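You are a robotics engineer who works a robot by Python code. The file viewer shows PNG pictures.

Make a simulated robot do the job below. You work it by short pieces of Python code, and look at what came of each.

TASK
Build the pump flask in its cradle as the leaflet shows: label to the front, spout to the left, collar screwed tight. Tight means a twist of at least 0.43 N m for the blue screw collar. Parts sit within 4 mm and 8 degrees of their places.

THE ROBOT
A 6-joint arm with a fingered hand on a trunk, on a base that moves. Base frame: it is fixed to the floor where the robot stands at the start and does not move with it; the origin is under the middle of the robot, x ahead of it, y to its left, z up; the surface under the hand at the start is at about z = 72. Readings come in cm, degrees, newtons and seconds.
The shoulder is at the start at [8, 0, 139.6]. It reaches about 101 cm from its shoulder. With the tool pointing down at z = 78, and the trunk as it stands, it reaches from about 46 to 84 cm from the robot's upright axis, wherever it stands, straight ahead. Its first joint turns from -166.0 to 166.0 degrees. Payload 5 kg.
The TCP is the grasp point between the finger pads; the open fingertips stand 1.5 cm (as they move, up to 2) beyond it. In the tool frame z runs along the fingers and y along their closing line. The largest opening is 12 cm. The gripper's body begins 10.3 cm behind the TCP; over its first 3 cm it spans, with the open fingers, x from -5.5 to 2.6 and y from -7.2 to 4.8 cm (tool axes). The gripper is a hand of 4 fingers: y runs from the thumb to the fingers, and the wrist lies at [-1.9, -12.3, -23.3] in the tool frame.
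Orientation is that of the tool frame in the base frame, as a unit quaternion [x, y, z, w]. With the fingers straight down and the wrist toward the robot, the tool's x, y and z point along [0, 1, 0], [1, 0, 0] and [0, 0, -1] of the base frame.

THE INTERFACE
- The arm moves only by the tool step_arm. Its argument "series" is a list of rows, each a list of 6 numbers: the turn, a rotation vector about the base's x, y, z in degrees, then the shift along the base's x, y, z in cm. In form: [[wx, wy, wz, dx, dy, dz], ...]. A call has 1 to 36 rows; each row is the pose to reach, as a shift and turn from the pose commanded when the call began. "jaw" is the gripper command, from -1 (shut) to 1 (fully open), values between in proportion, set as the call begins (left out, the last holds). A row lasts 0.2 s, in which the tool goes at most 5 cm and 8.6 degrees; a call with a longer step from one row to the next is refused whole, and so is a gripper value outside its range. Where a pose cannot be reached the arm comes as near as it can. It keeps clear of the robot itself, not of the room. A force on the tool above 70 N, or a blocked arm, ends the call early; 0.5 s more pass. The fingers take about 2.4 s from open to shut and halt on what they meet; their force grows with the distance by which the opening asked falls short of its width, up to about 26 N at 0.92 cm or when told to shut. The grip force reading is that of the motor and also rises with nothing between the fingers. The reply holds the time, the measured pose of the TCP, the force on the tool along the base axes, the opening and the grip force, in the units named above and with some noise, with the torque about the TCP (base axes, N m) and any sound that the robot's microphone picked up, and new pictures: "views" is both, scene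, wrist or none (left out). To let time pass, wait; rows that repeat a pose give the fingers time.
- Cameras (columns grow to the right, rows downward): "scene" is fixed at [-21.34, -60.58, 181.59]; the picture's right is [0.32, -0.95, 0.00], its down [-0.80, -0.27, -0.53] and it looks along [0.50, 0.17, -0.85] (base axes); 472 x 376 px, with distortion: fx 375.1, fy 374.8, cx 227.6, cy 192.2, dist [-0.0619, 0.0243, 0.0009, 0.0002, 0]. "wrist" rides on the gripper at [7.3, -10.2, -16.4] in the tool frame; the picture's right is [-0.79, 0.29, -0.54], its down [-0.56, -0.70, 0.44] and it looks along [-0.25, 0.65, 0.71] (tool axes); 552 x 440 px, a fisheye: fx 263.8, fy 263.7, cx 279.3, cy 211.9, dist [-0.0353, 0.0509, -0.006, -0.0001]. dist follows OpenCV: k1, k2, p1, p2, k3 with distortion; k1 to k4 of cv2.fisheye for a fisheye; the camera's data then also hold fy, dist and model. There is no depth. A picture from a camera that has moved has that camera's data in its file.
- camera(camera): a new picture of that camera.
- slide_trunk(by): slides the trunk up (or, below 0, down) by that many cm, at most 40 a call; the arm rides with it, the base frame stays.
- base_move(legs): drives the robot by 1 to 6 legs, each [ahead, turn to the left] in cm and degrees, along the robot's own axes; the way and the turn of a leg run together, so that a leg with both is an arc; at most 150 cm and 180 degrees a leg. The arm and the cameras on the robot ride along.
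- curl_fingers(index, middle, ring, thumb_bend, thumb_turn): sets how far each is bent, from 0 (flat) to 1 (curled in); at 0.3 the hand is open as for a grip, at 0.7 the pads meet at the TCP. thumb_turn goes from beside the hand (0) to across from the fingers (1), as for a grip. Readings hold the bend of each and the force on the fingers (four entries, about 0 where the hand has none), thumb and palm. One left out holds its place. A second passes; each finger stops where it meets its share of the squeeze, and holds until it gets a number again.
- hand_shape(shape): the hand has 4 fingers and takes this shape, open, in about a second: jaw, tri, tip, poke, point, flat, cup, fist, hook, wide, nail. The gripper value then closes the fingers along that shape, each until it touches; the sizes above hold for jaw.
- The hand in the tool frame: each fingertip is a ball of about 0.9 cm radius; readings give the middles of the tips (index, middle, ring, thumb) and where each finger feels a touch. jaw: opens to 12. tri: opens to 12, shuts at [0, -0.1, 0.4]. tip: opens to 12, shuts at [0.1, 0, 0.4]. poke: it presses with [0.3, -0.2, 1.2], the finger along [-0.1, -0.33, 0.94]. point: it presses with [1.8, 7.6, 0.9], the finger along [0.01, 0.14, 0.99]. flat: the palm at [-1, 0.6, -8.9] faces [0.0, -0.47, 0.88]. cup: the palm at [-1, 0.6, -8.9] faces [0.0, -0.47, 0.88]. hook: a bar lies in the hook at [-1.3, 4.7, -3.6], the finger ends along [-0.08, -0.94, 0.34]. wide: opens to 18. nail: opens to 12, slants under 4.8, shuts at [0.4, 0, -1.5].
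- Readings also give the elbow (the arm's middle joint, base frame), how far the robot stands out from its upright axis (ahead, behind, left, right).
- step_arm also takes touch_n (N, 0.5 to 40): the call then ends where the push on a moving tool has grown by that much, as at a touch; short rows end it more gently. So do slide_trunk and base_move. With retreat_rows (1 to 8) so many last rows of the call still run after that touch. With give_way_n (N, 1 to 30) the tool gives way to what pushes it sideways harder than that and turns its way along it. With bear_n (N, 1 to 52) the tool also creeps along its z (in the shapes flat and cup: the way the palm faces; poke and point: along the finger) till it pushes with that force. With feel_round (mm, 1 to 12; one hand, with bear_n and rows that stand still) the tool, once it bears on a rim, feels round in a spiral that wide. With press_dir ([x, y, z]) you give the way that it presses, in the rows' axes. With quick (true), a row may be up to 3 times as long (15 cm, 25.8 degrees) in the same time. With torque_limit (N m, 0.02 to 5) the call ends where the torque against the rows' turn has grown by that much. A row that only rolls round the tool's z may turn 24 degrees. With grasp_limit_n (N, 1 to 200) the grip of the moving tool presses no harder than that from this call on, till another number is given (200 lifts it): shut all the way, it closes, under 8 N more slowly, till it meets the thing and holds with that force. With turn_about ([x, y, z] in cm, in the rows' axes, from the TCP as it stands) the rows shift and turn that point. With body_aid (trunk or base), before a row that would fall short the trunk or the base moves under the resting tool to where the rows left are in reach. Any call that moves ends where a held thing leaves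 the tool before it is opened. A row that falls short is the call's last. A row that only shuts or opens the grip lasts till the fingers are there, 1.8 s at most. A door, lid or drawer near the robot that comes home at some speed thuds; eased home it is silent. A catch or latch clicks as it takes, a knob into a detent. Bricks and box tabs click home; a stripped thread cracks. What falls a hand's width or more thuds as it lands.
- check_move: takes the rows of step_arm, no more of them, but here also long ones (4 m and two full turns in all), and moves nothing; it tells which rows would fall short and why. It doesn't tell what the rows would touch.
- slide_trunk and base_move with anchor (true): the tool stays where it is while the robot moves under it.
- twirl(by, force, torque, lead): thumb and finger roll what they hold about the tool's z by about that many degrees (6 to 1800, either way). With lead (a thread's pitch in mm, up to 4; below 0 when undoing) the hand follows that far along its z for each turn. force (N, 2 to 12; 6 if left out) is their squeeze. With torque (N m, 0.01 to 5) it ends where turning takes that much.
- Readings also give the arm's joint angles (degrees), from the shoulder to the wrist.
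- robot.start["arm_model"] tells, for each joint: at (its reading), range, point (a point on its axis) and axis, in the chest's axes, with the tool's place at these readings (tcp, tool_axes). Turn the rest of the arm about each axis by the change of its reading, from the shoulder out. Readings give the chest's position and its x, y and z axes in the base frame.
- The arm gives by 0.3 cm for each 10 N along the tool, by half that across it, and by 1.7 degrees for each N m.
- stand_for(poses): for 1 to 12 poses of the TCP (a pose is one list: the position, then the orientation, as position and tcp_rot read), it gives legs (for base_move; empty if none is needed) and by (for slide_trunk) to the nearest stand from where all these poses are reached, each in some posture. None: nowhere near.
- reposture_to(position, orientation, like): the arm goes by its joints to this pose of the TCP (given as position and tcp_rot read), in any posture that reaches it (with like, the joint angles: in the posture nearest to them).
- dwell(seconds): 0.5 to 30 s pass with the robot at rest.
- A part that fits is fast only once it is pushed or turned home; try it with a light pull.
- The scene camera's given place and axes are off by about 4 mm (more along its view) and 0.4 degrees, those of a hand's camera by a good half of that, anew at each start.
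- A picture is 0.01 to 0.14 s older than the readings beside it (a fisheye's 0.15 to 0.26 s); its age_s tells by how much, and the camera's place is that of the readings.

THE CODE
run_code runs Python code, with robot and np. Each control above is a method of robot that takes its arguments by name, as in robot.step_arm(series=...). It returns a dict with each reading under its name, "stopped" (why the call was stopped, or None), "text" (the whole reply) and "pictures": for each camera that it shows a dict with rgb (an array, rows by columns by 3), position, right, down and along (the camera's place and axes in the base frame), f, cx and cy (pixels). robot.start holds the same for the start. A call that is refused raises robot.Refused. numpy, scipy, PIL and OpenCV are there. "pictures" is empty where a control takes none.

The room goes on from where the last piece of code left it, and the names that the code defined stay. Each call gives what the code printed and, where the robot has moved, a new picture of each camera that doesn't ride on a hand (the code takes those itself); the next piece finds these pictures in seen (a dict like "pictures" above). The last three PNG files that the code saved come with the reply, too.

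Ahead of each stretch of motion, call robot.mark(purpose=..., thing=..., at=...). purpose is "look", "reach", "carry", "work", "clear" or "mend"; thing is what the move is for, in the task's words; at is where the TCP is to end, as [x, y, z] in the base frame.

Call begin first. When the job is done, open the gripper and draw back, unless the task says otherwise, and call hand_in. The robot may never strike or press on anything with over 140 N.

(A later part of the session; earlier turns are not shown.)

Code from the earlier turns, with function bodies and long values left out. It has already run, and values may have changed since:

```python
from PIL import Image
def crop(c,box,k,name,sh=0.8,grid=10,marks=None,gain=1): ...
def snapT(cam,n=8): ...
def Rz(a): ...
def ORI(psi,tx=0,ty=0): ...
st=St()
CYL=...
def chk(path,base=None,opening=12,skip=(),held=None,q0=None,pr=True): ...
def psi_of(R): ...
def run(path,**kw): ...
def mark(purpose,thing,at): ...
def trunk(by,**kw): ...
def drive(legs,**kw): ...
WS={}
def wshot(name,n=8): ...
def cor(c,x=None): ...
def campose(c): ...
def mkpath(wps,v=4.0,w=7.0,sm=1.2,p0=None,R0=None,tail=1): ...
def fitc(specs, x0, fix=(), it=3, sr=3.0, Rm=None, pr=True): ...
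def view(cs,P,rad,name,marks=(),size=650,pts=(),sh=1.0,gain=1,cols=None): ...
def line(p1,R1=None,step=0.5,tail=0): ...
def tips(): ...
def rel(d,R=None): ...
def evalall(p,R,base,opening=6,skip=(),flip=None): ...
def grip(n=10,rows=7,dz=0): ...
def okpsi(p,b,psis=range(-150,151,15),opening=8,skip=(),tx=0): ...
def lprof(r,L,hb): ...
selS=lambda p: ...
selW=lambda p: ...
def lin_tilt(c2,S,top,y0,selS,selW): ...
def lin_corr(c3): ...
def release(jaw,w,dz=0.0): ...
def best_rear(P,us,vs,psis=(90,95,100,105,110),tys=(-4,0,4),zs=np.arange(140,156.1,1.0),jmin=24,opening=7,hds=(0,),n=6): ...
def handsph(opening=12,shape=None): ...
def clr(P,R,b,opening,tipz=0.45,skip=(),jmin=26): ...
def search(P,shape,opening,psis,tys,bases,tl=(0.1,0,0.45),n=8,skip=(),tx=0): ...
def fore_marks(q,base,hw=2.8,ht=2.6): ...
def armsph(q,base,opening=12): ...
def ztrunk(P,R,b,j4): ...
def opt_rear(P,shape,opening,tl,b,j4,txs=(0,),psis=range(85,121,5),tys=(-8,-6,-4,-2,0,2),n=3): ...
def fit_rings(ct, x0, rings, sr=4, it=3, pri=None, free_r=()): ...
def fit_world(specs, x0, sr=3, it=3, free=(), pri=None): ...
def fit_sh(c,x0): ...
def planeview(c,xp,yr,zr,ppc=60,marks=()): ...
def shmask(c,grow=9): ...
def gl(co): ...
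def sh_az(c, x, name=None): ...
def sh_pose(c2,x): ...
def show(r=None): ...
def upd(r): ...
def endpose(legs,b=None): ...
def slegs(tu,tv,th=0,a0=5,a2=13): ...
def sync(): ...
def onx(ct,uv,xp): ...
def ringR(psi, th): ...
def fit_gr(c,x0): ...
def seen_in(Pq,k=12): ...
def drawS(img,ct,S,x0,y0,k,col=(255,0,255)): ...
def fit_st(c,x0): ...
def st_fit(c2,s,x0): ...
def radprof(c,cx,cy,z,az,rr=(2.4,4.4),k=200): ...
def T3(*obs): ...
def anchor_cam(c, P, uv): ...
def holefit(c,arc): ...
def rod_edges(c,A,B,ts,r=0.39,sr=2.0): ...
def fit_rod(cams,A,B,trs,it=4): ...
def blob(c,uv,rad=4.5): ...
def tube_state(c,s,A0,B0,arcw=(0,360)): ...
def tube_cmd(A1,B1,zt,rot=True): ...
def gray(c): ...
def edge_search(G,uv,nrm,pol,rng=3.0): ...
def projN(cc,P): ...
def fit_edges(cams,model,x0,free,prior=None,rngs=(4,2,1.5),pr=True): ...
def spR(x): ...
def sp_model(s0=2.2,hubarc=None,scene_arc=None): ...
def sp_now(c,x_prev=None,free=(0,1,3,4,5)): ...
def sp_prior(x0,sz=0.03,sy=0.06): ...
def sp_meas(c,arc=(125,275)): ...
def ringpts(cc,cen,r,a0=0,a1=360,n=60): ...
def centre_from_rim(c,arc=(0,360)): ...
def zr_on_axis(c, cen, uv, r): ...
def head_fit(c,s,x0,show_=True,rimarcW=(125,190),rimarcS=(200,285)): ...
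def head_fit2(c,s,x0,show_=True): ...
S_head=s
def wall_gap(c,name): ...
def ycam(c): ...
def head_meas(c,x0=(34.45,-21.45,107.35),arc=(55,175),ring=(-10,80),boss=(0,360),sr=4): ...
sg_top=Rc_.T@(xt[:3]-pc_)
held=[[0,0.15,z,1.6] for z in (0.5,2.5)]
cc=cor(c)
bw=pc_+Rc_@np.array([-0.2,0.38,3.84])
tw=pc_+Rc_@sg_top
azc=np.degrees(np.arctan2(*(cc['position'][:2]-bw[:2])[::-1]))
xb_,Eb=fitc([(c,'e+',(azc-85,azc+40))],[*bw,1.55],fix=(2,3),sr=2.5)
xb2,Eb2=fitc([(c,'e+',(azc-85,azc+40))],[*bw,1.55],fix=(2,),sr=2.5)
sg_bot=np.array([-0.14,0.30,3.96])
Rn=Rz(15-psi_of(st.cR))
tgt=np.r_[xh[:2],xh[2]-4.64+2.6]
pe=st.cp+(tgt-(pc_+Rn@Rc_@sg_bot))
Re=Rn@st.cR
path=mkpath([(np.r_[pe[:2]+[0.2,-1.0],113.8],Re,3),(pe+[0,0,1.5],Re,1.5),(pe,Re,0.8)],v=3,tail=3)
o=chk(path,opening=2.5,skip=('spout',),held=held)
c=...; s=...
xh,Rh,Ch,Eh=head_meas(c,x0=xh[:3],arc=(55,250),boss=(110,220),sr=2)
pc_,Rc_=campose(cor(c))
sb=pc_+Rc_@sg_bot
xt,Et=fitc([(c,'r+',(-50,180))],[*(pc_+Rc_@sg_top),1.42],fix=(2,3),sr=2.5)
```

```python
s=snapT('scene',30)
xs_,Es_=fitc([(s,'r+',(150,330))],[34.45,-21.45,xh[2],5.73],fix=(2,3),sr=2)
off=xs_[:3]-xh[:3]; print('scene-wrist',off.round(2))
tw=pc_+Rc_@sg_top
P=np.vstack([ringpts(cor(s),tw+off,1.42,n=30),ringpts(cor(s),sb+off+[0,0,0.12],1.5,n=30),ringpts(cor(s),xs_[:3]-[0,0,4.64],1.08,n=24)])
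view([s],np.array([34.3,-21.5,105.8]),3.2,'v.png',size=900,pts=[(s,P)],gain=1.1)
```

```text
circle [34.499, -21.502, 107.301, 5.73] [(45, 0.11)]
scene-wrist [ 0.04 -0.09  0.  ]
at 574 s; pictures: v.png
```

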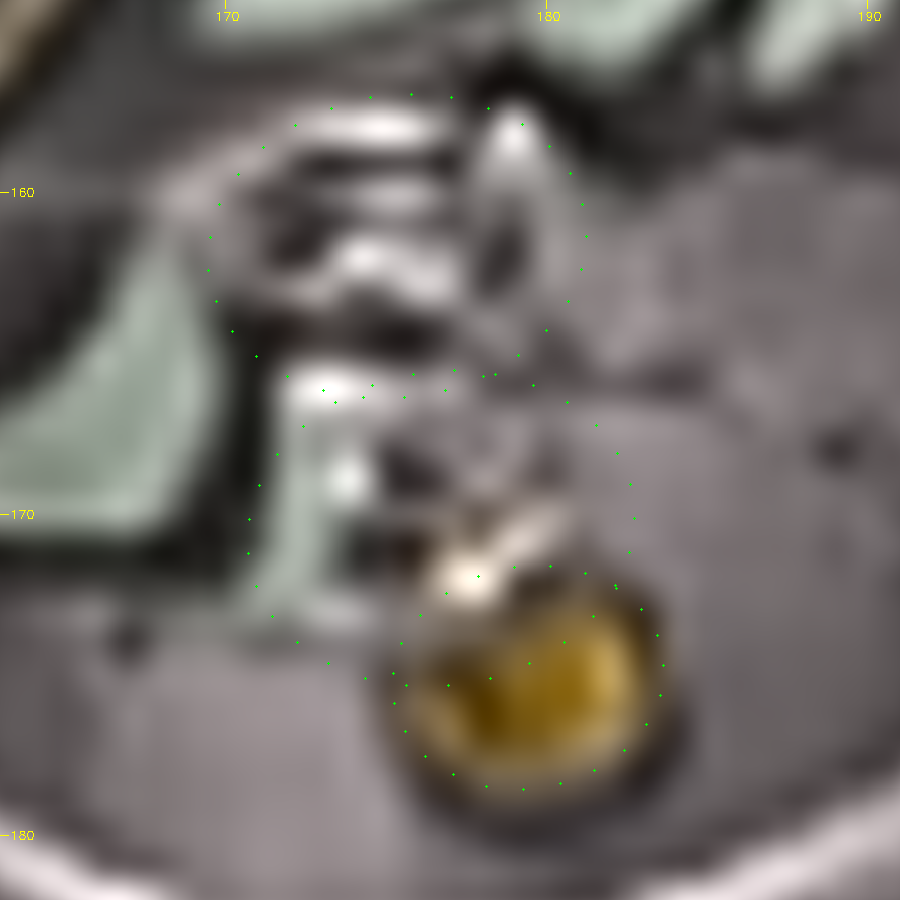

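```python
p0=st.cp.copy()
path=[(p0+[0.3,-0.02,-0.15],st.cR),(p0+[0.55,-0.04,-0.45],st.cR)]+[(p0+[0.6,-0.05,-0.45-0.33*i],st.cR) for i in range(1,6)]
r=run(path+[path[-1]]*3,touch_n=2.5)
def sg_meas(name):
    c=wshot(name,10); s=snapT('scene',24)
    xh,Rh,Ch,Eh=head_meas(c,x0=[34.5,-21.45,107.25],arc=(55,250),boss=None,sr=3)
    pc_,Rc_=campose(cor(c)); sb=pc_+Rc_@sg_bot; print('to boss',(np.r_[xh[:2],xh[2]-4.64]-sb).round(2))
    xt,Et=fitc([(c,'r+',(-50,180))],[*(pc_+Rc_@sg_top),1.42],fix=(2,3),sr=2.5,pr=False); print('top in tool',(Rc_.T@(xt[:3]-pc_)).round(2),st.r['finger forces'])
    xs_,Es_=fitc([(s,'r+',(150,330))],[34.45,-21.45,xh[2],5.73],fix=(2,3),sr=2,pr=False); off=xs_[:3]-xh[:3]
    Pw=np.vstack([ringpts(cor(c),sb+[0,0,0.12],1.55,n=30),ringpts(cor(c),xh[:3]-[0,0,5.23],1.22,n=24)])
    Ps=np.vstack([ringpts(cor(s),pc_+Rc_@sg_top+off,1.42,n=30),ringpts(cor(s),sb+off+[0,0,0.12],1.5,n=30)])
    view([c,s],np.array([34.5,-21.5,104.3]),3.2,'v.png',size=780,pts=[(c,Pw),(s,Ps)],gain=1.3)
    return c,s,xh
c,s,xh=sg_meas('sg_5')
```

```text
t576.1 p [ 34.17 -21.51 106.9 ] psi 14.8 z [0.039, 0.013, -0.999] F [-0.25  0.13 -0.9 ] M [-0.02  0.02 -0.01] w 2.25 g 3.1 ff [1.4, 1.6, 0.1, 0.0, 3.1, 0.0] stop: None | []
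fit [ 34.57 -21.49 107.21  -0.01  -0.04] [] normal [-0.001, 0.0, 1.0] [(65, 0.13), (29, 0.38)]
to boss [ 0.03  0.08 -0.53]
top in tool [-0.2   0.55  0.23] [1.4, 1.6, 0.1, 0.0, 3.1, 0.0]
at 576 s; pictures: scene, v.png
```

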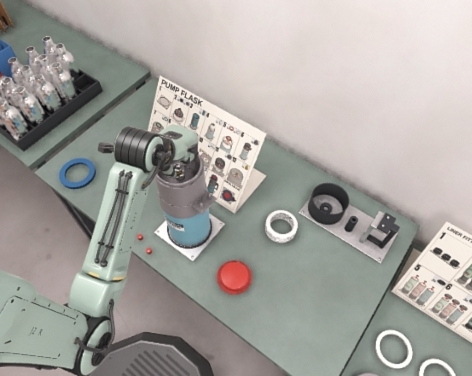

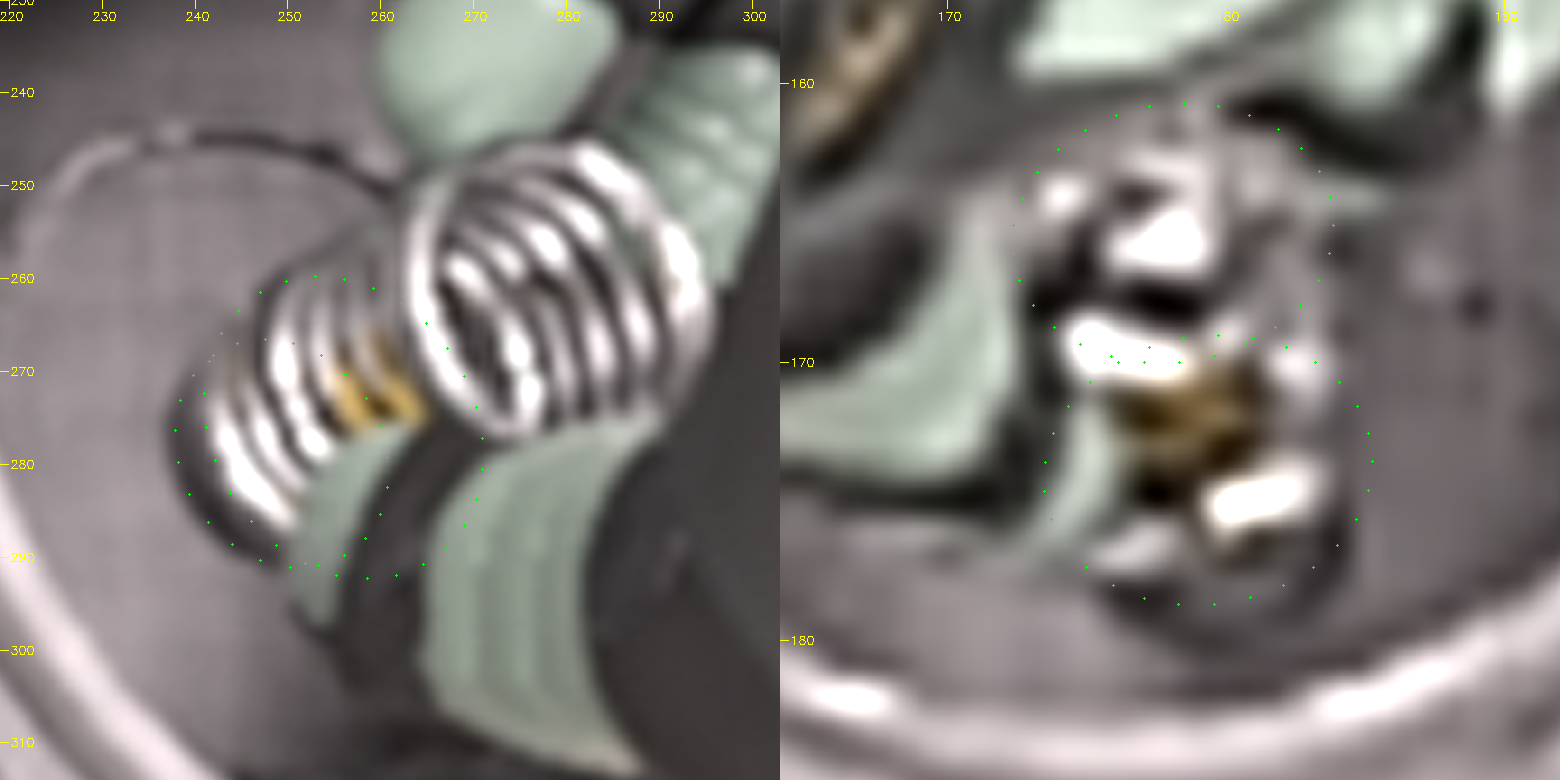

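```python
p0=st.cp.copy(); z0=st.p[2]
path=[(p0+np.array([0.02,0.06,-0.12*i]),st.cR) for i in range(1,13)]
r=run(path+[path[-1]],touch_n=2.2); print('sank',z0-st.p[2],st.r.get('touch'))
c,s,xh=sg_meas('sg_6')
```

```text
t578.9 p [ 34.31 -21.43 105.59] psi 14.8 z [0.039, 0.013, -0.999] F [0.29 1.04 1.9 ] M [ 0.    0.   -0.02] w 2.3 g 4.9 ff [1.8, 2.6, 0.0, 0.0, 4.2, 0.0] stop: None | []
sank 1.3100000000000023 [[0.5, 1.49, 0.43], [-0.94, 1.59, 0.55], None, [-0.24, -1.34, 0.45]]
fit [ 34.67 -21.47 107.1   -0.02  -0.01] [] normal [-0.0, 0.0, 1.0] [(64, 0.14), (24, 0.13)]
to boss [-0.05 -0.01  0.84]
top in tool [-0.21  0.58  0.23] [1.8, 2.6, 0.0, 0.0, 4.2, 0.0]
at 579 s; pictures: scene, v.png
```

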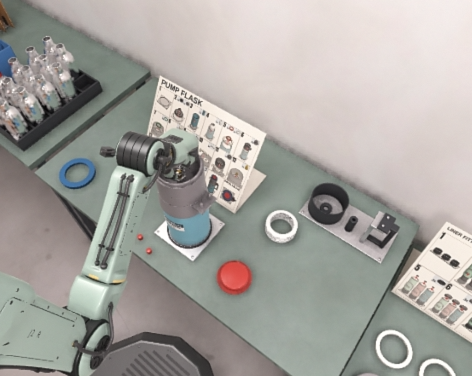

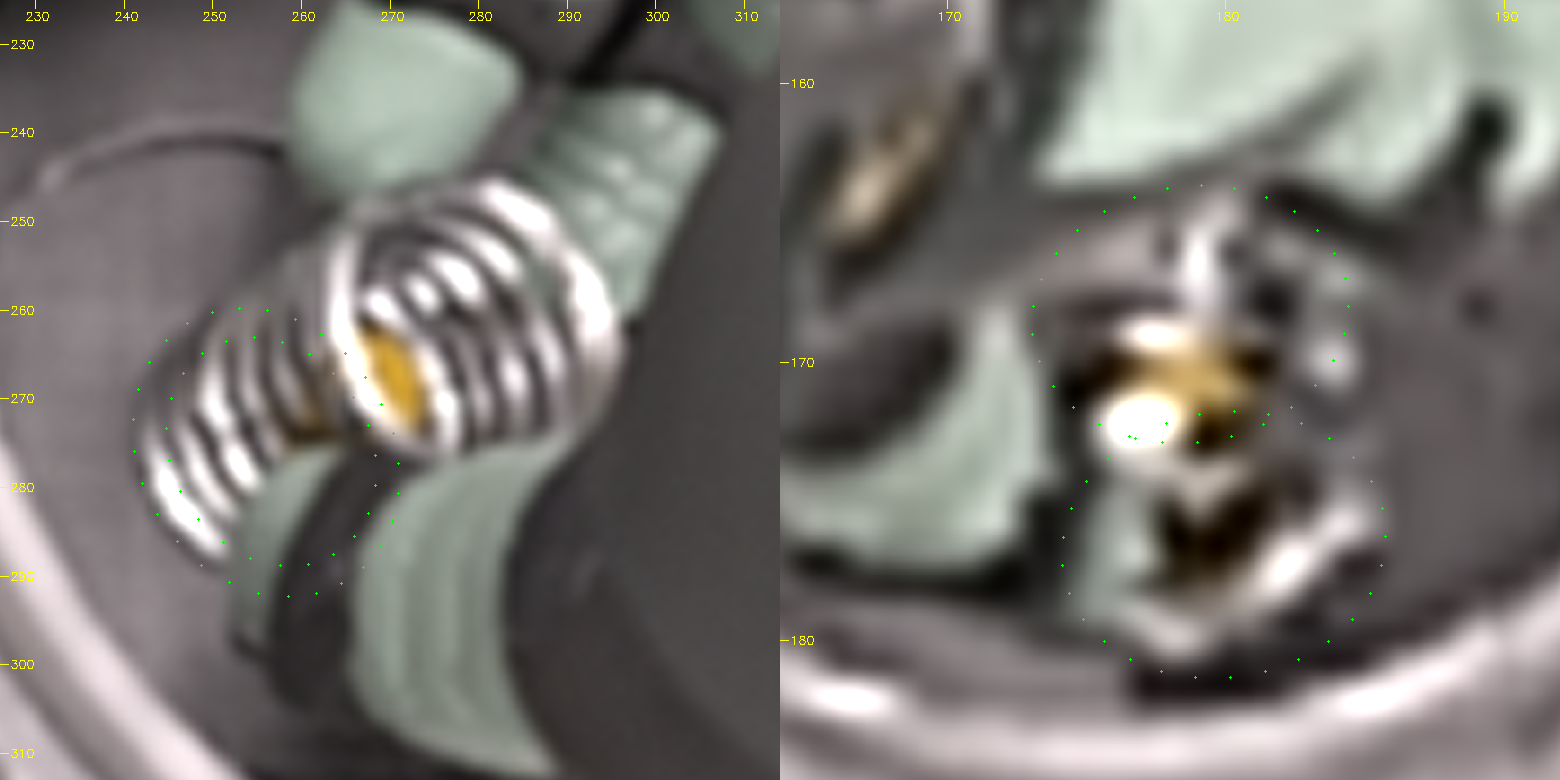

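```python
mark('clear','spring',[34.3,-21.4,111])
run([rel([0,0,0.08])]*3,jaw=-0.5); print(st.r['gripper_width'],st.r['finger forces'])
Bc=np.array([51.8,-45.5,74.])
view([WS[n] for n in ('ln_c','tb_c','jk_c','gr_p3','vl_0','sp_done')],Bc,6.5,'v.png',size=520,cols=3,gain=0.9)
```

```text
t580.5 p [ 34.31 -21.45 105.62] psi 14.8 z [0.039, 0.013, -0.999] F [-0.13 -0.57  0.2 ] M [-0.   -0.03 -0.03] w 2.89 g 0.0 ff [0.0, 0.0, 0.0, 0.0, 0.0, 0.0] stop: None | []
2.89 [0.0, 0.0, 0.0, 0.0, 0.0, 0.0]
at 581 s; pictures: scene, v.png
```

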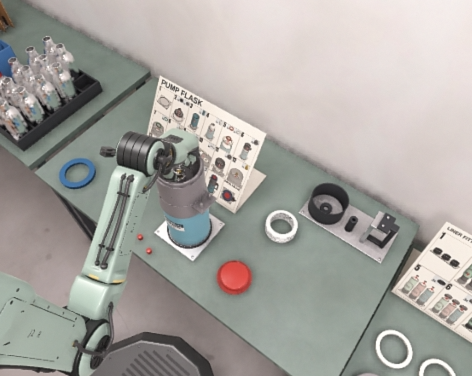

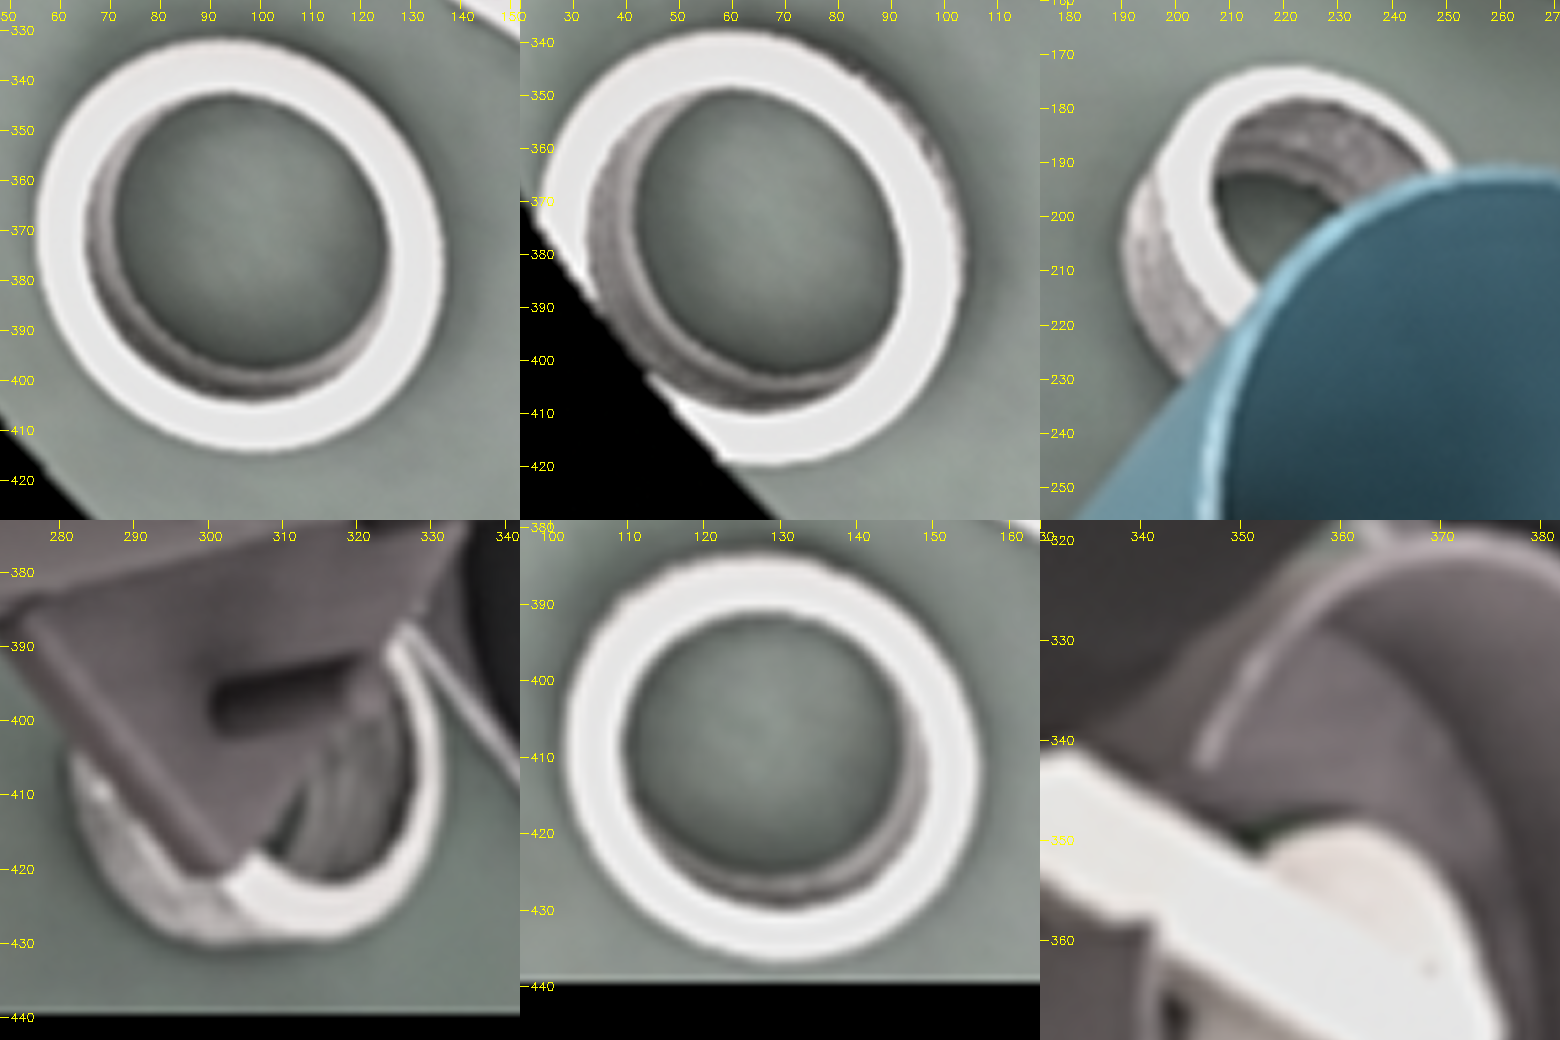

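```python
sH=S_head
xo,_=fitc([(WS['ln_c'],'e-',(0,360)),(WS['vl_0'],'e-',(0,360)),(WS['jk_c'],'e-',(20,200)),(sH,'e-',(-40,120))],[51.8,-45.5,76,4.8],sr=4)
xi,_=fitc([(WS['ln_c'],'e+',(0,360)),(WS['vl_0'],'e+',(0,360)),(WS['jk_c'],'e+',(20,200)),(sH,'e+',(0,360))],[xo[0],xo[1],xo[2],3.6],sr=4)
xl,_=fitc([(WS['ln_c'],'e+',(130,230)),(WS['jk_c'],'e+',(20,100))],[xo[0],xo[1],72,3.6],sr=3,fix=(0,1,2))
Lt=seen_in(np.array([29.2,-43.2,74.]),12); print(Lt)
view([WS[n] for n in ('plate_set','sh_h','jk_c','plate_done')]+[sH],np.array([29.2,-43.2,73.5]),7,'v.png',size=520,cols=3,gain=1.0)
view([WS['jk_c'],sH],Bc,6.5,'v2.png',size=700,gain=0.9,pts=[(WS['jk_c'],np.vstack([ringpts(cor(WS['jk_c']),xo[:3],xo[3]),ringpts(cor(WS['jk_c']),[*xo[:2],72],xo[3])])),(sH,np.vstack([ringpts(cor(sH),xo[:3],xo[3]),ringpts(cor(sH),[*xo[:2],72],xo[3])]))])
```

```text
circle [52.148, -44.893, 75.628, 5.062] [(90, 0.02), (84, 0.87), (41, 0.37), (40, 0.25)]
circle [52.138, -44.878, 75.98, 3.772] [(87, 0.11), (90, 0.87), (45, 0.13), (90, 0.37)]
circle [52.148, -44.893, 72.0, 3.763] [(25, 0.12), (13, 0.38)]
[(36, 'plate_set', 27, 96), (36, 'sh_h', 53, -43), (37, 'sh_f', 54, -42), (37, 'sh_l', 53, -42), (37, 'sh_l2', 53, -42), (38, 'plate_cr', 33, 96), (40, 'jk_c', 53, -70), (41, 'plate_done', 39, 98), (43, 'L1', 31, 80), (43, 'jk_l', 56, -70), (44, 'jk_h', 58, -70), (48, 'jk_p3', 46, 91)]
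at 581 s; pictures: v.png, v2.png
```

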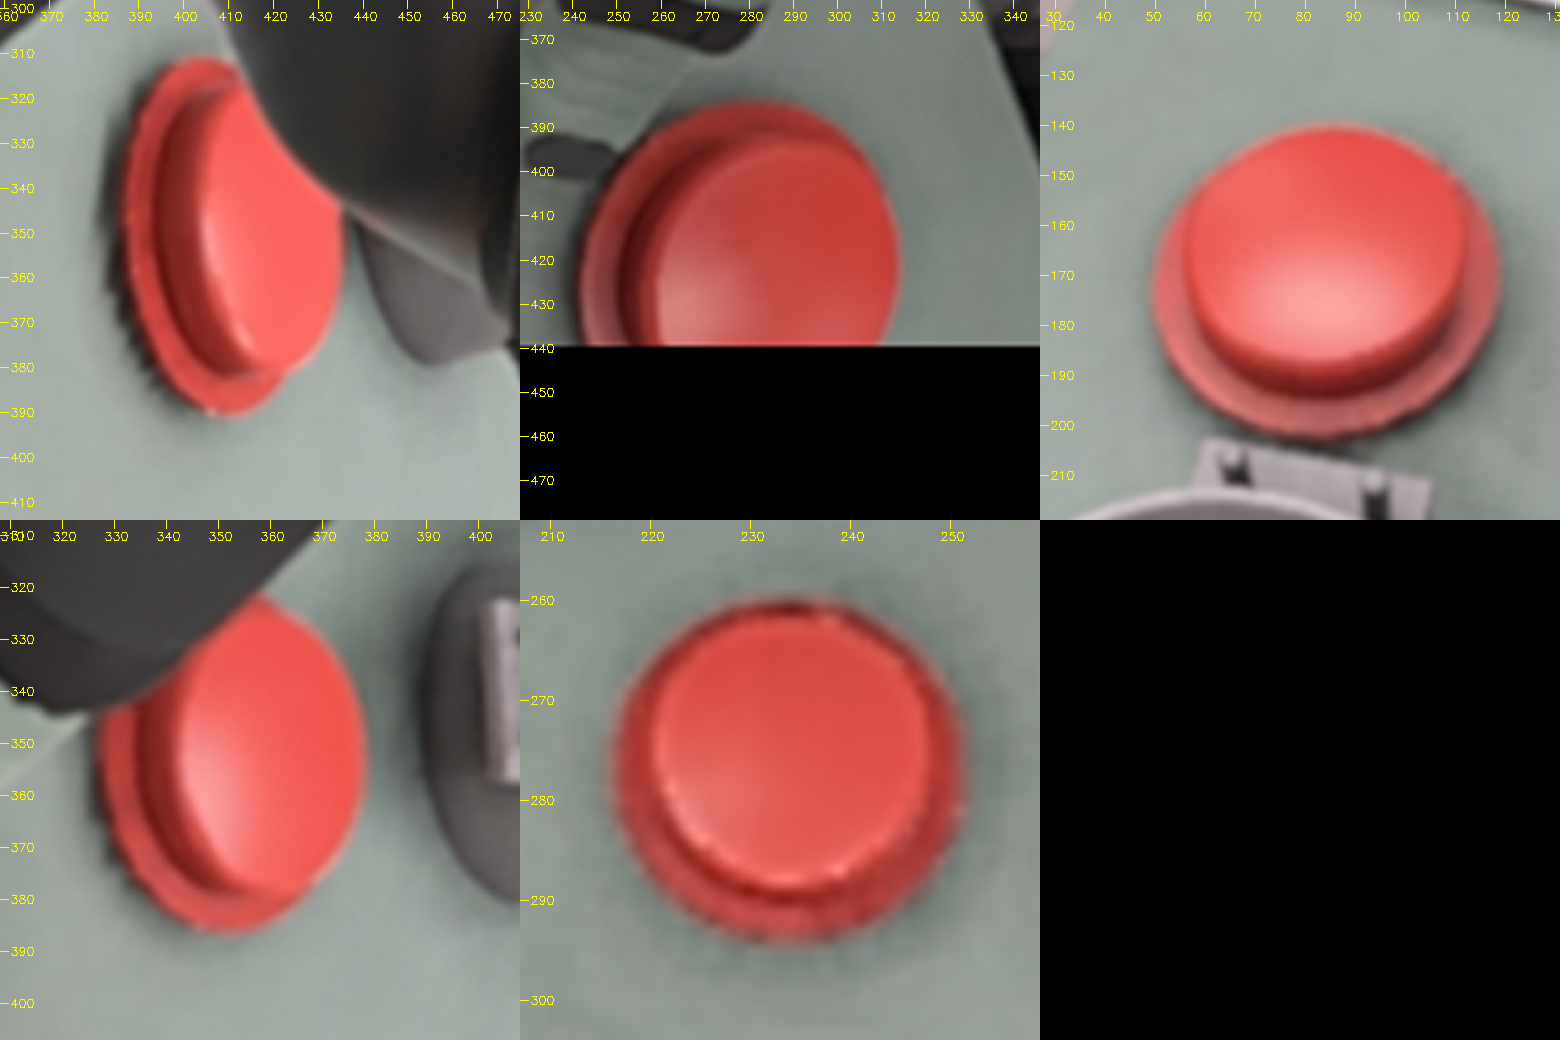

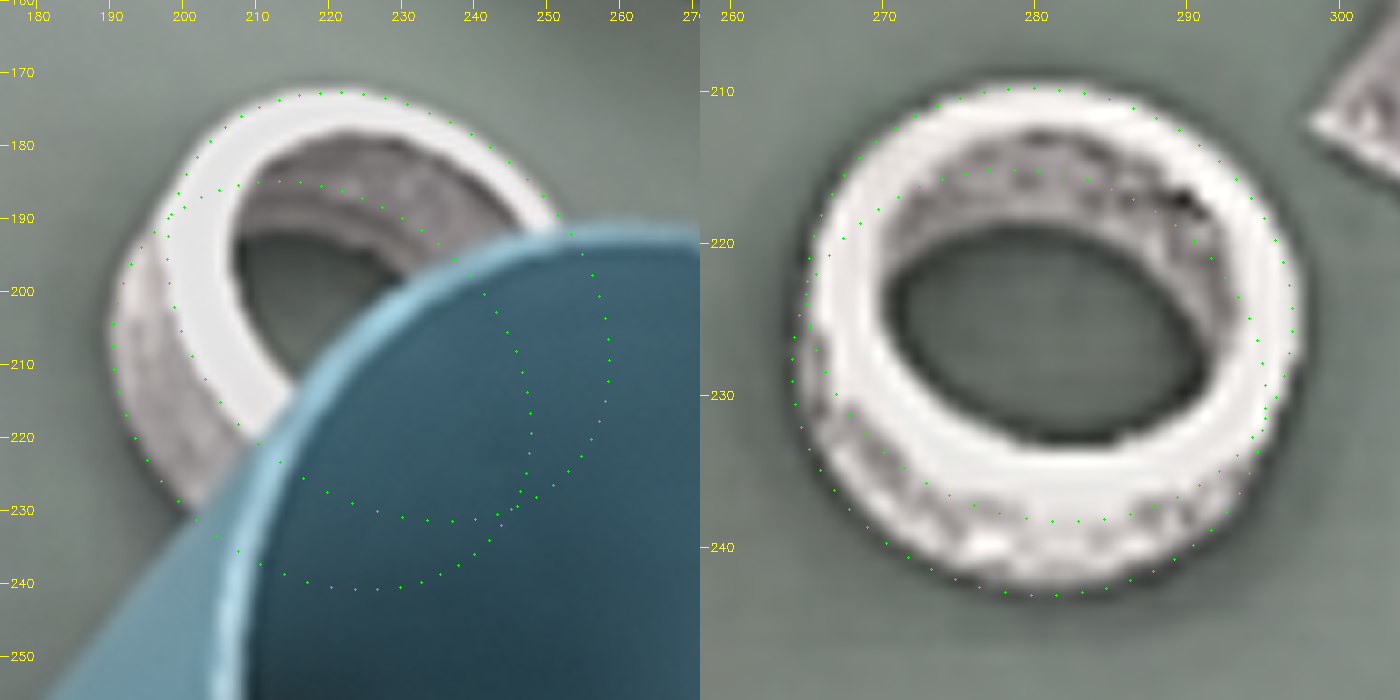

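```python
CYL.pop('spring',None); CYL['tape']=[52.15,-44.9,5.1,75.9]
for zt in (155.7,153,151,149):
    b=st.base.copy(); b[3]=zt
    print(zt,'bell',okpsi([52.15,-44.9,75.9],b,range(-90,91,15),11,('tape',)),'button',okpsi([29.2,-43.2,74.5],b,range(-90,91,15),10,('button',)),'over',okpsi([34.5,-21.5,112.5],b,range(-90,91,15),10,('flask','spout')))
b=st.base.copy(); b[3]=151
for ps in (-15,0,15): print(ps,evalall(np.array([52.15,-44.9,75.9]),ORI(ps),b,11,('tape',))[:1],evalall(np.array([34.5,-21.5,113]),ORI(ps),b,11,('flask',))[:1])
```

```text
155.7 bell [] button [-75, -60, -45, -30, -15, 0, 15, 30, 45, 60, 75, 90] over [-30, -15, 0, 15, 30, 45, 60, 75]
153 bell [-30, -15, 0] button [-75, -60, -45, -30, -15, 0, 15, 30, 45, 60, 75, 90] over [-15, 0, 15, 30, 45, 60]
151 bell [-30, -15, 0, 15] button [-75, -60, -45, -30, -15, 0, 15, 30, 45, 60, 75, 90] over [-15, 0, 15, 30, 45]
149 bell [-30, -15, 0, 15, 30] button [-75, -60, -45, 15, 30, 45, 60, 75, 90] over [0, 15, 30]
-15 [{'q': array([  6.,  23.,   0.,  46.,  -9., -32.,  13.]), 'arm': 5.6, 'ak': 'bracket', 'hand': 3.5, 'hk': 'holder', 'col': 7.6, 'jm': 44}] [{'q': array([ -29.,   12.,    0.,  130.,  -26., -111.,   27.]), 'arm': 23.9, 'ak': 'bracket', 'hand': 13.4, 'hk': 'spout', 'col': 6.7, 'jm': 4}]
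0 [{'q': array([ 10.,  24.,   0.,  44.,  13., -32., -20.]), 'arm': 8.9, 'ak': 'bracket', 'hand': 4.0, 'hk': 'holder', 'col': 7.7, 'jm': 42}] [{'q': array([ -25.,   10.,    0.,  133.,  -14., -107.,   15.]), 'arm': 24.0, 'ak': 'bracket', 'hand': 13.6, 'hk': 'spout', 'col': 6.7, 'jm': 8}]
15 [{'q': array([ 13.,  29.,   0.,  36.,  30., -36., -50.]), 'arm': 11.6, 'ak': 'bracket', 'hand': 5.2, 'hk': 'holder', 'col': 7.9, 'jm': 34}] [{'q': array([ -19.,   10.,    0.,  133.,   -2., -106.,    2.]), 'arm': 23.6, 'ak': 'bracket', 'hand': 12.8, 'hk': 'spout', 'col': 6.7, 'jm': 9}]
at 581 s; pictures: none, as the robot has not moved
```

```python
run(mkpath([(st.cp+[0,0,1.5],st.cR,0.8),(st.cp+[0,0,4.5],st.cR,2.0)],v=2,tail=0,sm=0.5))
mark('reach','bellows',[52.15,-44.9,75.9])
Rb=ORI(5,-1)
path=mkpath([(np.array([36,-24,111.5]),st.cR,2.5),(np.array([47,-39,108.]),ORI(8,-1)),(np.array([51.5,-44.3,92.]),Rb,4)],v=4,tail=0)
o=chk(path,opening=11.4)
run(path,jaw=0.9)
trunk(-4.7)
path=mkpath([(np.array([52.1,-44.9,79.3]),Rb,2)],v=3,tail=3); o=chk(path,opening=11.4,skip=('tape',))
run(path)
c=wshot('bl_0',10); s=snapT('scene',12); T=tips()
xo,Eo=fitc([(c,'e-',(-20,110))],[52.15,-44.9,75.85,5.03],fix=(2,3),sr=6)
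xi,Ei=fitc([(c,'e+',(-40,200))],[xo[0],xo[1],75.85,3.78],fix=(2,),sr=4)
view([c],np.array([52.15,-44.9,75]),8,'v.png',size=800,pts=Eo+Ei)
view([s],np.array([34.5,-21.5,104]),7,'v2.png',size=600)
```

```text
t582.0 p [ 34.34 -21.36 110.13] psi 14.8 z [0.039, 0.013, -0.999] F [-0.54  0.04  0.4 ] M [-0.03  0.01 -0.04] w 2.89 g 0.1 ff [0.0, 0.0, 0.0, 0.0, 0.0, 0.1] stop: None | []
rows 15 bad [] col 6.1 maxdq 6.6 qend [ 11.  17.   0.  75.  12. -56. -21.] 
   [(('hand', 'flask'), (1.4, 0)), (('hand', 'bracket'), (9.0, 6)), (('hand', 'leaflet'), (10.6, 10)), (('hand', 'spout'), (10.7, 0)), (('hand', 'holder'), (12.9, 14))]
t585.3 p [ 51.81 -44.3   91.81] psi 5.1 z [0.019, 0.004, -1.0] F [ 1.26 -0.33  1.5 ] M [-0.    0.01 -0.01] w 11.24 g 0.0 ff [0.0, 0.0, 0.0, 0.1, 0.1, 0.0] stop: None | []
t586.5 p [ 51.85 -44.45  87.18] psi 5.1 z [0.021, 0.003, -1.0] F [-0.63 -0.31  0.  ] M [0.05 0.02 0.05] w 11.24 g 0.0 ff [0.0, 0.0, 0.0, 0.1, 0.1, 0.1] stop: None | []
[-17.57 -36.86  -1.3  151.07]
rows 11 bad [] col 7.3 maxdq 4.3 qend [ 11.  21.   0.  54.  17. -40. -27.] 
   [(('hand', 'bracket'), (4.6, 3)), (('hand', 'holder'), (4.7, 6)), (('hand', 'table'), (5.9, 7)), (('hand', 'flask'), (8.8, 1)), (('arm', 'bracket'), (10.5, 7))]
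t588.8 p [ 51.95 -44.79  79.19] psi 5.1 z [0.021, 0.003, -1.0] F [ 0.22 -0.03  0.  ] M [-0.02  0.    0.01] w 11.24 g 0.0 ff [0.0, 0.0, 0.1, 0.0, 0.0, 0.0] stop: None | []
tips tool [[1.08, 6.6, 0.52], [-1.1, 6.59, 0.49], [-3.31, -0.77, -6.51], [0.07, -6.73, 0.4]]
tips world [[58.42, -43.17, 78.9], [58.6, -45.34, 78.93], [51.33, -48.22, 85.77], [45.23, -45.36, 78.74]]
circle [52.134, -44.94, 75.85, 5.03] [(32, 0.11)]
circle [52.355, -45.049, 75.85, 3.81] [(59, 0.12)]
at 589 s; pictures: scene, v.png, v2.png
```

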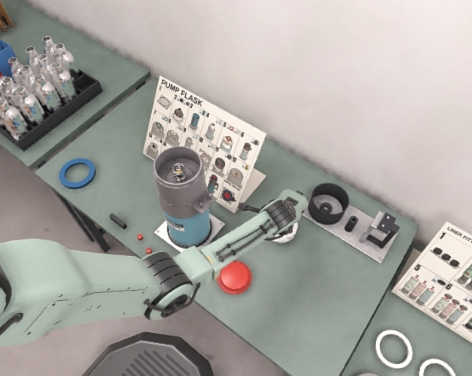

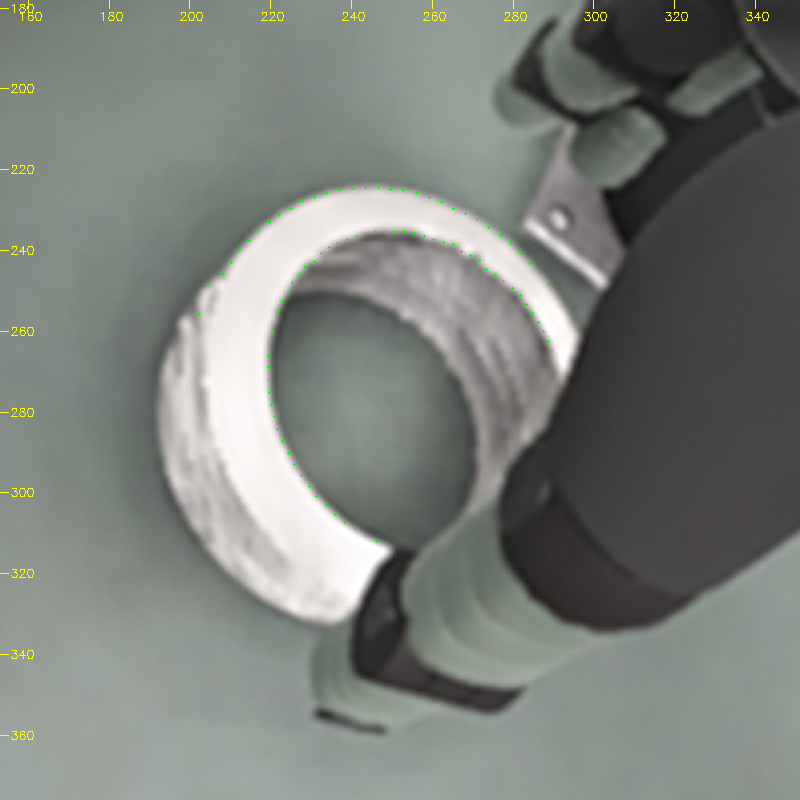

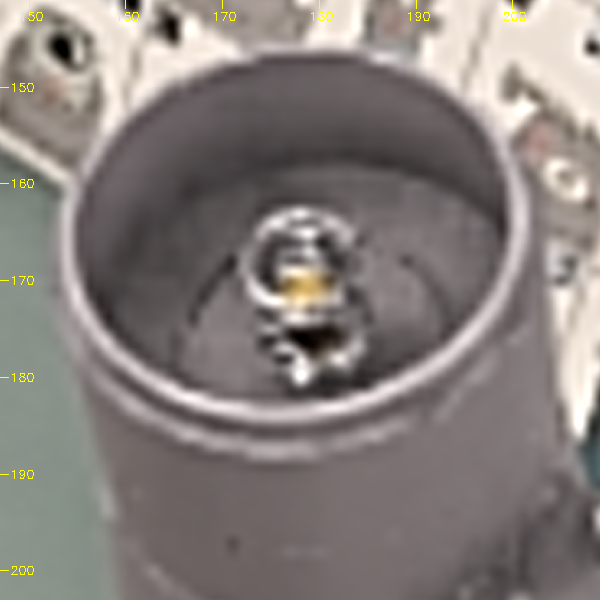

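```python
xb_,Eb=fitc([(c,'e-',(110,185))],[52.25,-45.0,72.25,5.0],fix=(2,3),sr=4)
pc_,Rc_=campose(cor(c)); d=np.array([52.27,-45.0,75.2])-(pc_+Rc_@np.array([-0.1,0.22,0.65])); print(d)
p0=st.cp.copy()
r=run(mkpath([(p0+[d[0],d[1],-1.5],st.cR,0.8),(p0+d,st.cR,0.6)],v=0.8,tail=1,sm=0.5),touch_n=2.5)
if not r['stopped']: grip(6,rows=6)
c=wshot('bl_1',10); pc_,Rc_=campose(cor(c))
xi,Ei=fitc([(c,'e+',(-20,190))],[52.3,-45.0,75.95,3.8],fix=(2,3),sr=5)
bl_top=Rc_.T@(xi[:3]-pc_); bl_ax=Rc_.T@np.array([0,0,1.]); print(bl_top.round(2))
view([c],np.array([52.15,-44.9,75]),8,'v.png',size=800,pts=Ei)
```

```text
circle [52.198, -44.958, 72.25, 5.0] [(19, 0.11)]
[ 0.24 -0.04 -3.65]
t591.1 p [ 52.16 -44.93  75.52] psi 5.1 z [0.009, -0.004, -1.0] F [-0.26 -0.5   0.2 ] M [-0.01 -0.01  0.  ] w 11.24 g 0.1 ff [0.1, 0.0, 0.1, 0.1, 0.0, 0.0] stop: None | []
t594.0 p [ 52.26 -44.96  75.7 ] psi 5.1 z [0.009, -0.004, -1.0] F [0.1  0.03 1.2 ] M [ 0.02  0.06 -0.01] w 9.77 g 5.7 ff [2.6, 3.2, 0.0, 0.0, 5.9, 0.0] stop: None | []
tips tool [[1.1, 4.89, 0.47], [-1.04, 4.92, 0.54], [-3.37, -0.74, -7.44], [-0.11, -6.62, 0.27]]
tips world [[56.99, -43.45, 75.18], [57.21, -45.58, 75.11], [51.69, -48.37, 83.05], [45.63, -45.67, 75.27]]
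touch [[1.01, 4.28, 0.54], [-1.05, 4.24, 0.61], None, [-0.02, -5.64, -0.18]] meanF [-0.06, -0.11, 0.07]
circle [51.62, -44.998, 75.95, 3.8] [(48, 0.24)]
[ 0.02 -0.41 -0.32]
at 594 s; pictures: scene, v.png
```

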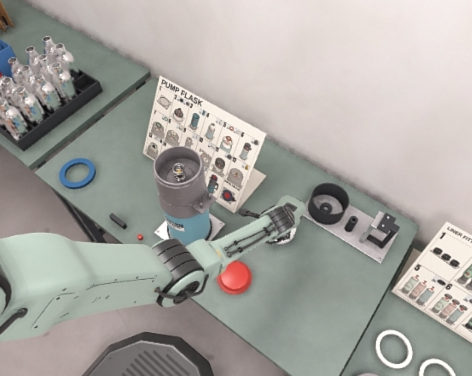

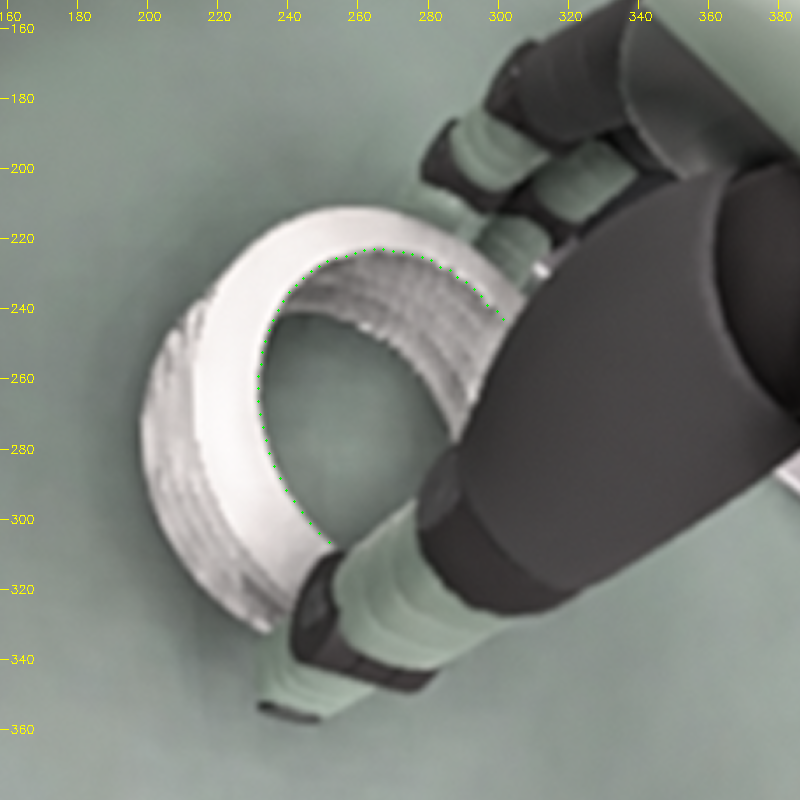

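```python
mark('carry','bellows',[35,-21.4,108.6])
run(line(st.cp+np.array([0,0,2.5]),step=0.4,tail=2)); T=tips(); print(st.r.get('touch'))
c=wshot('bl_2',10)
ims=[crop(cor(WS[n]),(190,195,320,345),5,None,sh=1.0,grid=10,gain=1.0) for n in ('bl_1','bl_2')]
Image.fromarray(np.hstack(ims)).save('v.png')
def bl_fit(c,x0=None):
    pc_,Rc_=campose(cor(c)); x0=np.r_[pc_+Rc_@bl_top,0,0] if x0 is None else x0; a=psi_of(Rc_)-5
    return fit_world([(c,0,3.8,'e+',(a-20,a+190)),(c,BLO[0],BLO[1],'e-',(a+10,a+95)),(c,BLB[0],BLB[1],'e-',(a+110,a+175))],x0,sr=3)
c1=WS['bl_1']; xo,_=fitc([(c1,'e-',(10,95))],[xi[0],xi[1],75.6,5.03],fix=(0,1,3),sr=3); xb_,_=fitc([(c1,'e-',(110,175))],[xi[0],xi[1],72.25,5.03],fix=(0,1,3),sr=3)
BLO=(xo[2]-75.95,5.03); BLB=(xb_[2]-75.95,5.03)
bl_fit(c1); bl_fit(c)
```

```text
t596.2 p [ 52.15 -45.02  77.98] psi 5.1 z [0.011, -0.002, -1.0] F [-0.25  0.44  0.3 ] M [ 0.   -0.01 -0.02] w 9.44 g 5.4 ff [2.7, 2.5, 0.1, 0.0, 5.0, 0.0] stop: None | []
tips tool [[1.1, 4.89, 0.47], [-1.04, 4.92, 0.54], [-3.19, -0.5, -7.81], [0.0, -6.42, 0.28]]
tips world [[56.96, -43.45, 77.57], [57.18, -45.57, 77.51], [51.88, -48.18, 85.81], [45.79, -45.55, 77.64]]
[[0.92, 4.21, 0.52], [-1.01, 4.2, 0.49], None, [0.0, -5.63, -0.38]]
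circle [51.62, -44.998, 75.692, 5.03] [(22, 0.36)]
circle [51.62, -44.998, 72.1, 5.03] [(17, 0.12)]
fit [ 51.69 -45.01  75.81   1.04  -0.2 ] [] normal [-0.003, -0.018, 1.0] [(65, 0.12), (29, 0.25), (22, 0.14)]
fit [ 51.73 -44.94  78.34   0.26  -0.29] [] normal [-0.005, -0.005, 1.0] [(65, 0.13), (29, 0.12), (21, 0.12)]
at 596 s; pictures: scene, v.png
```

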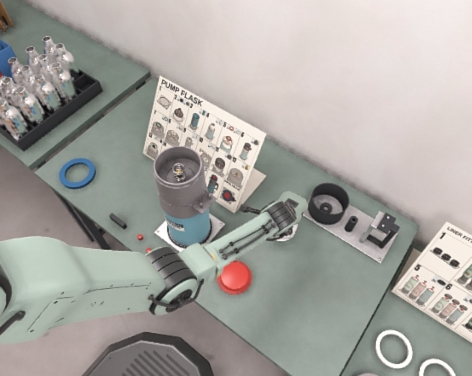

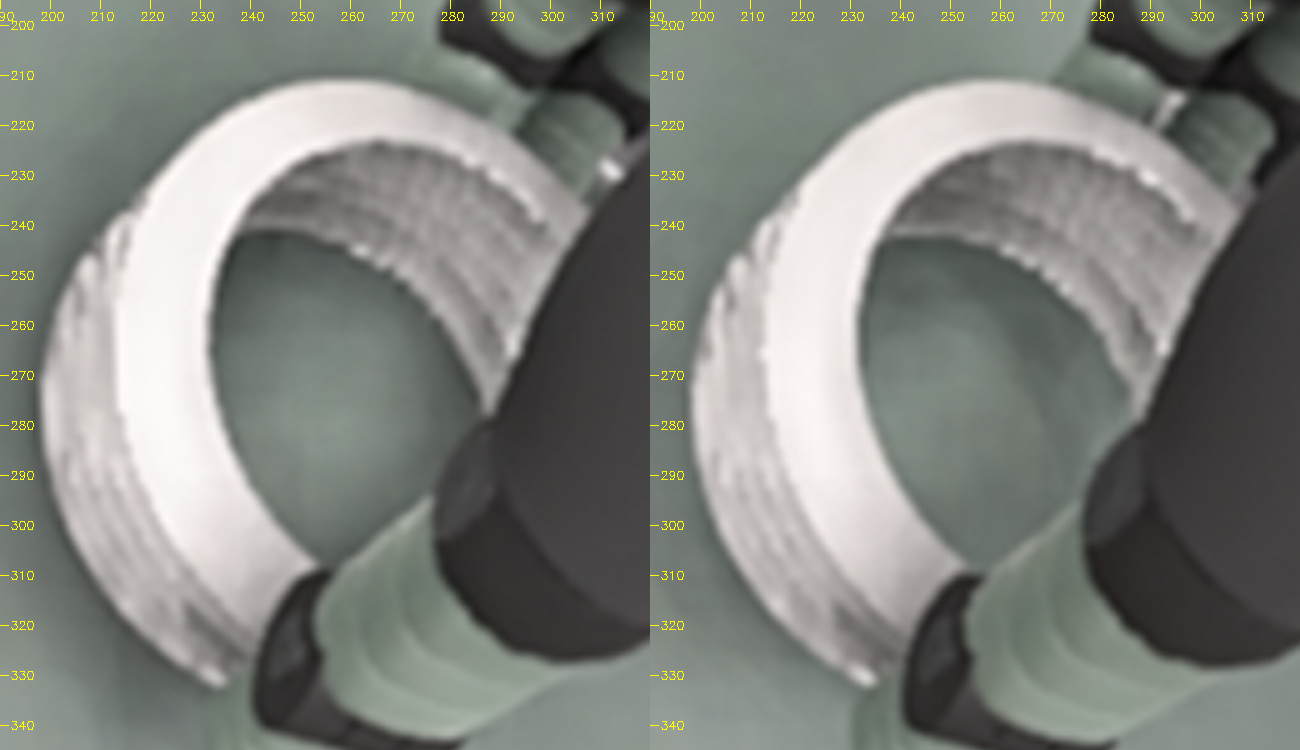

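```python
pc_,Rc_=campose(cor(c)); Rn=Rz(7); Re=Rn@st.cR
off=Rn@Rc_@bl_top; pe=np.array([34.55,-21.45,111.9])-off+(st.cp-pc_); print(pe)
a=np.radians(np.arange(0,360,30)); held=[[4.1*np.cos(t),-0.5+4.1*np.sin(t),z,1.0] for t in a for z in (2.7,0.7)]
path=mkpath([(st.cp+[-0.5,0.3,10],st.cR,3),(np.array([49,-41,104.]),Rz(2)@st.cR),(np.array([43,-32,113.]),Rz(5)@st.cR),(pe+[0.6,-0.8,1.2],Re,2),(pe,Re,0.8)],v=4,tail=3)
o=chk(path,opening=10,held=held,skip=('tape',)); print(o['Q'][:,5].min())
```

```text
[ 35.21 -21.39 111.61]
rows 26 bad [] col 6.6 maxdq 7.1 qend [ -20.    8.    0.  131.   -4. -102.    4.] 
   [(('held', 'flask'), (0.5, 22)), (('held', 'table'), (2.8, 0)), (('hand', 'flask'), (2.9, 22)), (('hand', 'holder'), (4.7, 0)), (('hand', 'bracket'), (4.8, 2))]
-103.24508719557824
at 596 s; pictures: none, as the robot has not moved
```

```python
run(path)
c=wshot('bl_3',10); s=snapT('scene',16)
xb,Rb_,Cb,Eb=bl_fit(c)
xr,Er=fitc([(c,'r+',(100,190))],[34.55,-21.45,107.22,5.73],fix=(2,3),sr=4)
xs_,Es_=fitc([(s,'r+',(170,330))],[34.5,-21.5,107.25,5.73],fix=(2,3),sr=2)
xbs,Ebs=fitc([(s,'e+',(200,340))],[xb[0],xb[1],xb[2],3.8],fix=(2,3),sr=2)
bot=xb[:3]-Rb_[:,2]*3.9; print('bottom',bot.round(2),'to rim',(xr[:3]-bot).round(2),'scene',(xs_[:2]-xbs[:2]).round(2))
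view([c,s],np.array([34.5,-21.5,109]),8,'v.png',size=750,pts=Eb+Er+Es_+Ebs)
```

```text
t601.4 p [ 35.02 -21.55 111.5 ] psi 12.0 z [0.016, 0.004, -1.0] F [-0.22 -0.28 -1.1 ] M [ 0.    0.02 -0.03] w 9.68 g 6.4 ff [2.3, 2.8, 0.1, 0.0, 4.9, 0.0] stop: None | []
fit [ 34.72 -21.52 111.89   1.21  -0.01] [] normal [-0.0, -0.021, 1.0] [(66, 0.14), (21, 0.24), (22, 0.12)]
circle [34.622, -21.324, 107.22, 5.73] [(23, 0.12)]
circle [34.512, -21.516, 107.25, 5.73] [(39, 0.12)]
circle [34.646, -21.353, 111.893, 3.8] [(35, 0.12)]
bottom [ 34.72 -21.44 107.99] to rim [-0.1   0.11 -0.77] scene [-0.13 -0.16]
at 601 s; pictures: scene, v.png
```

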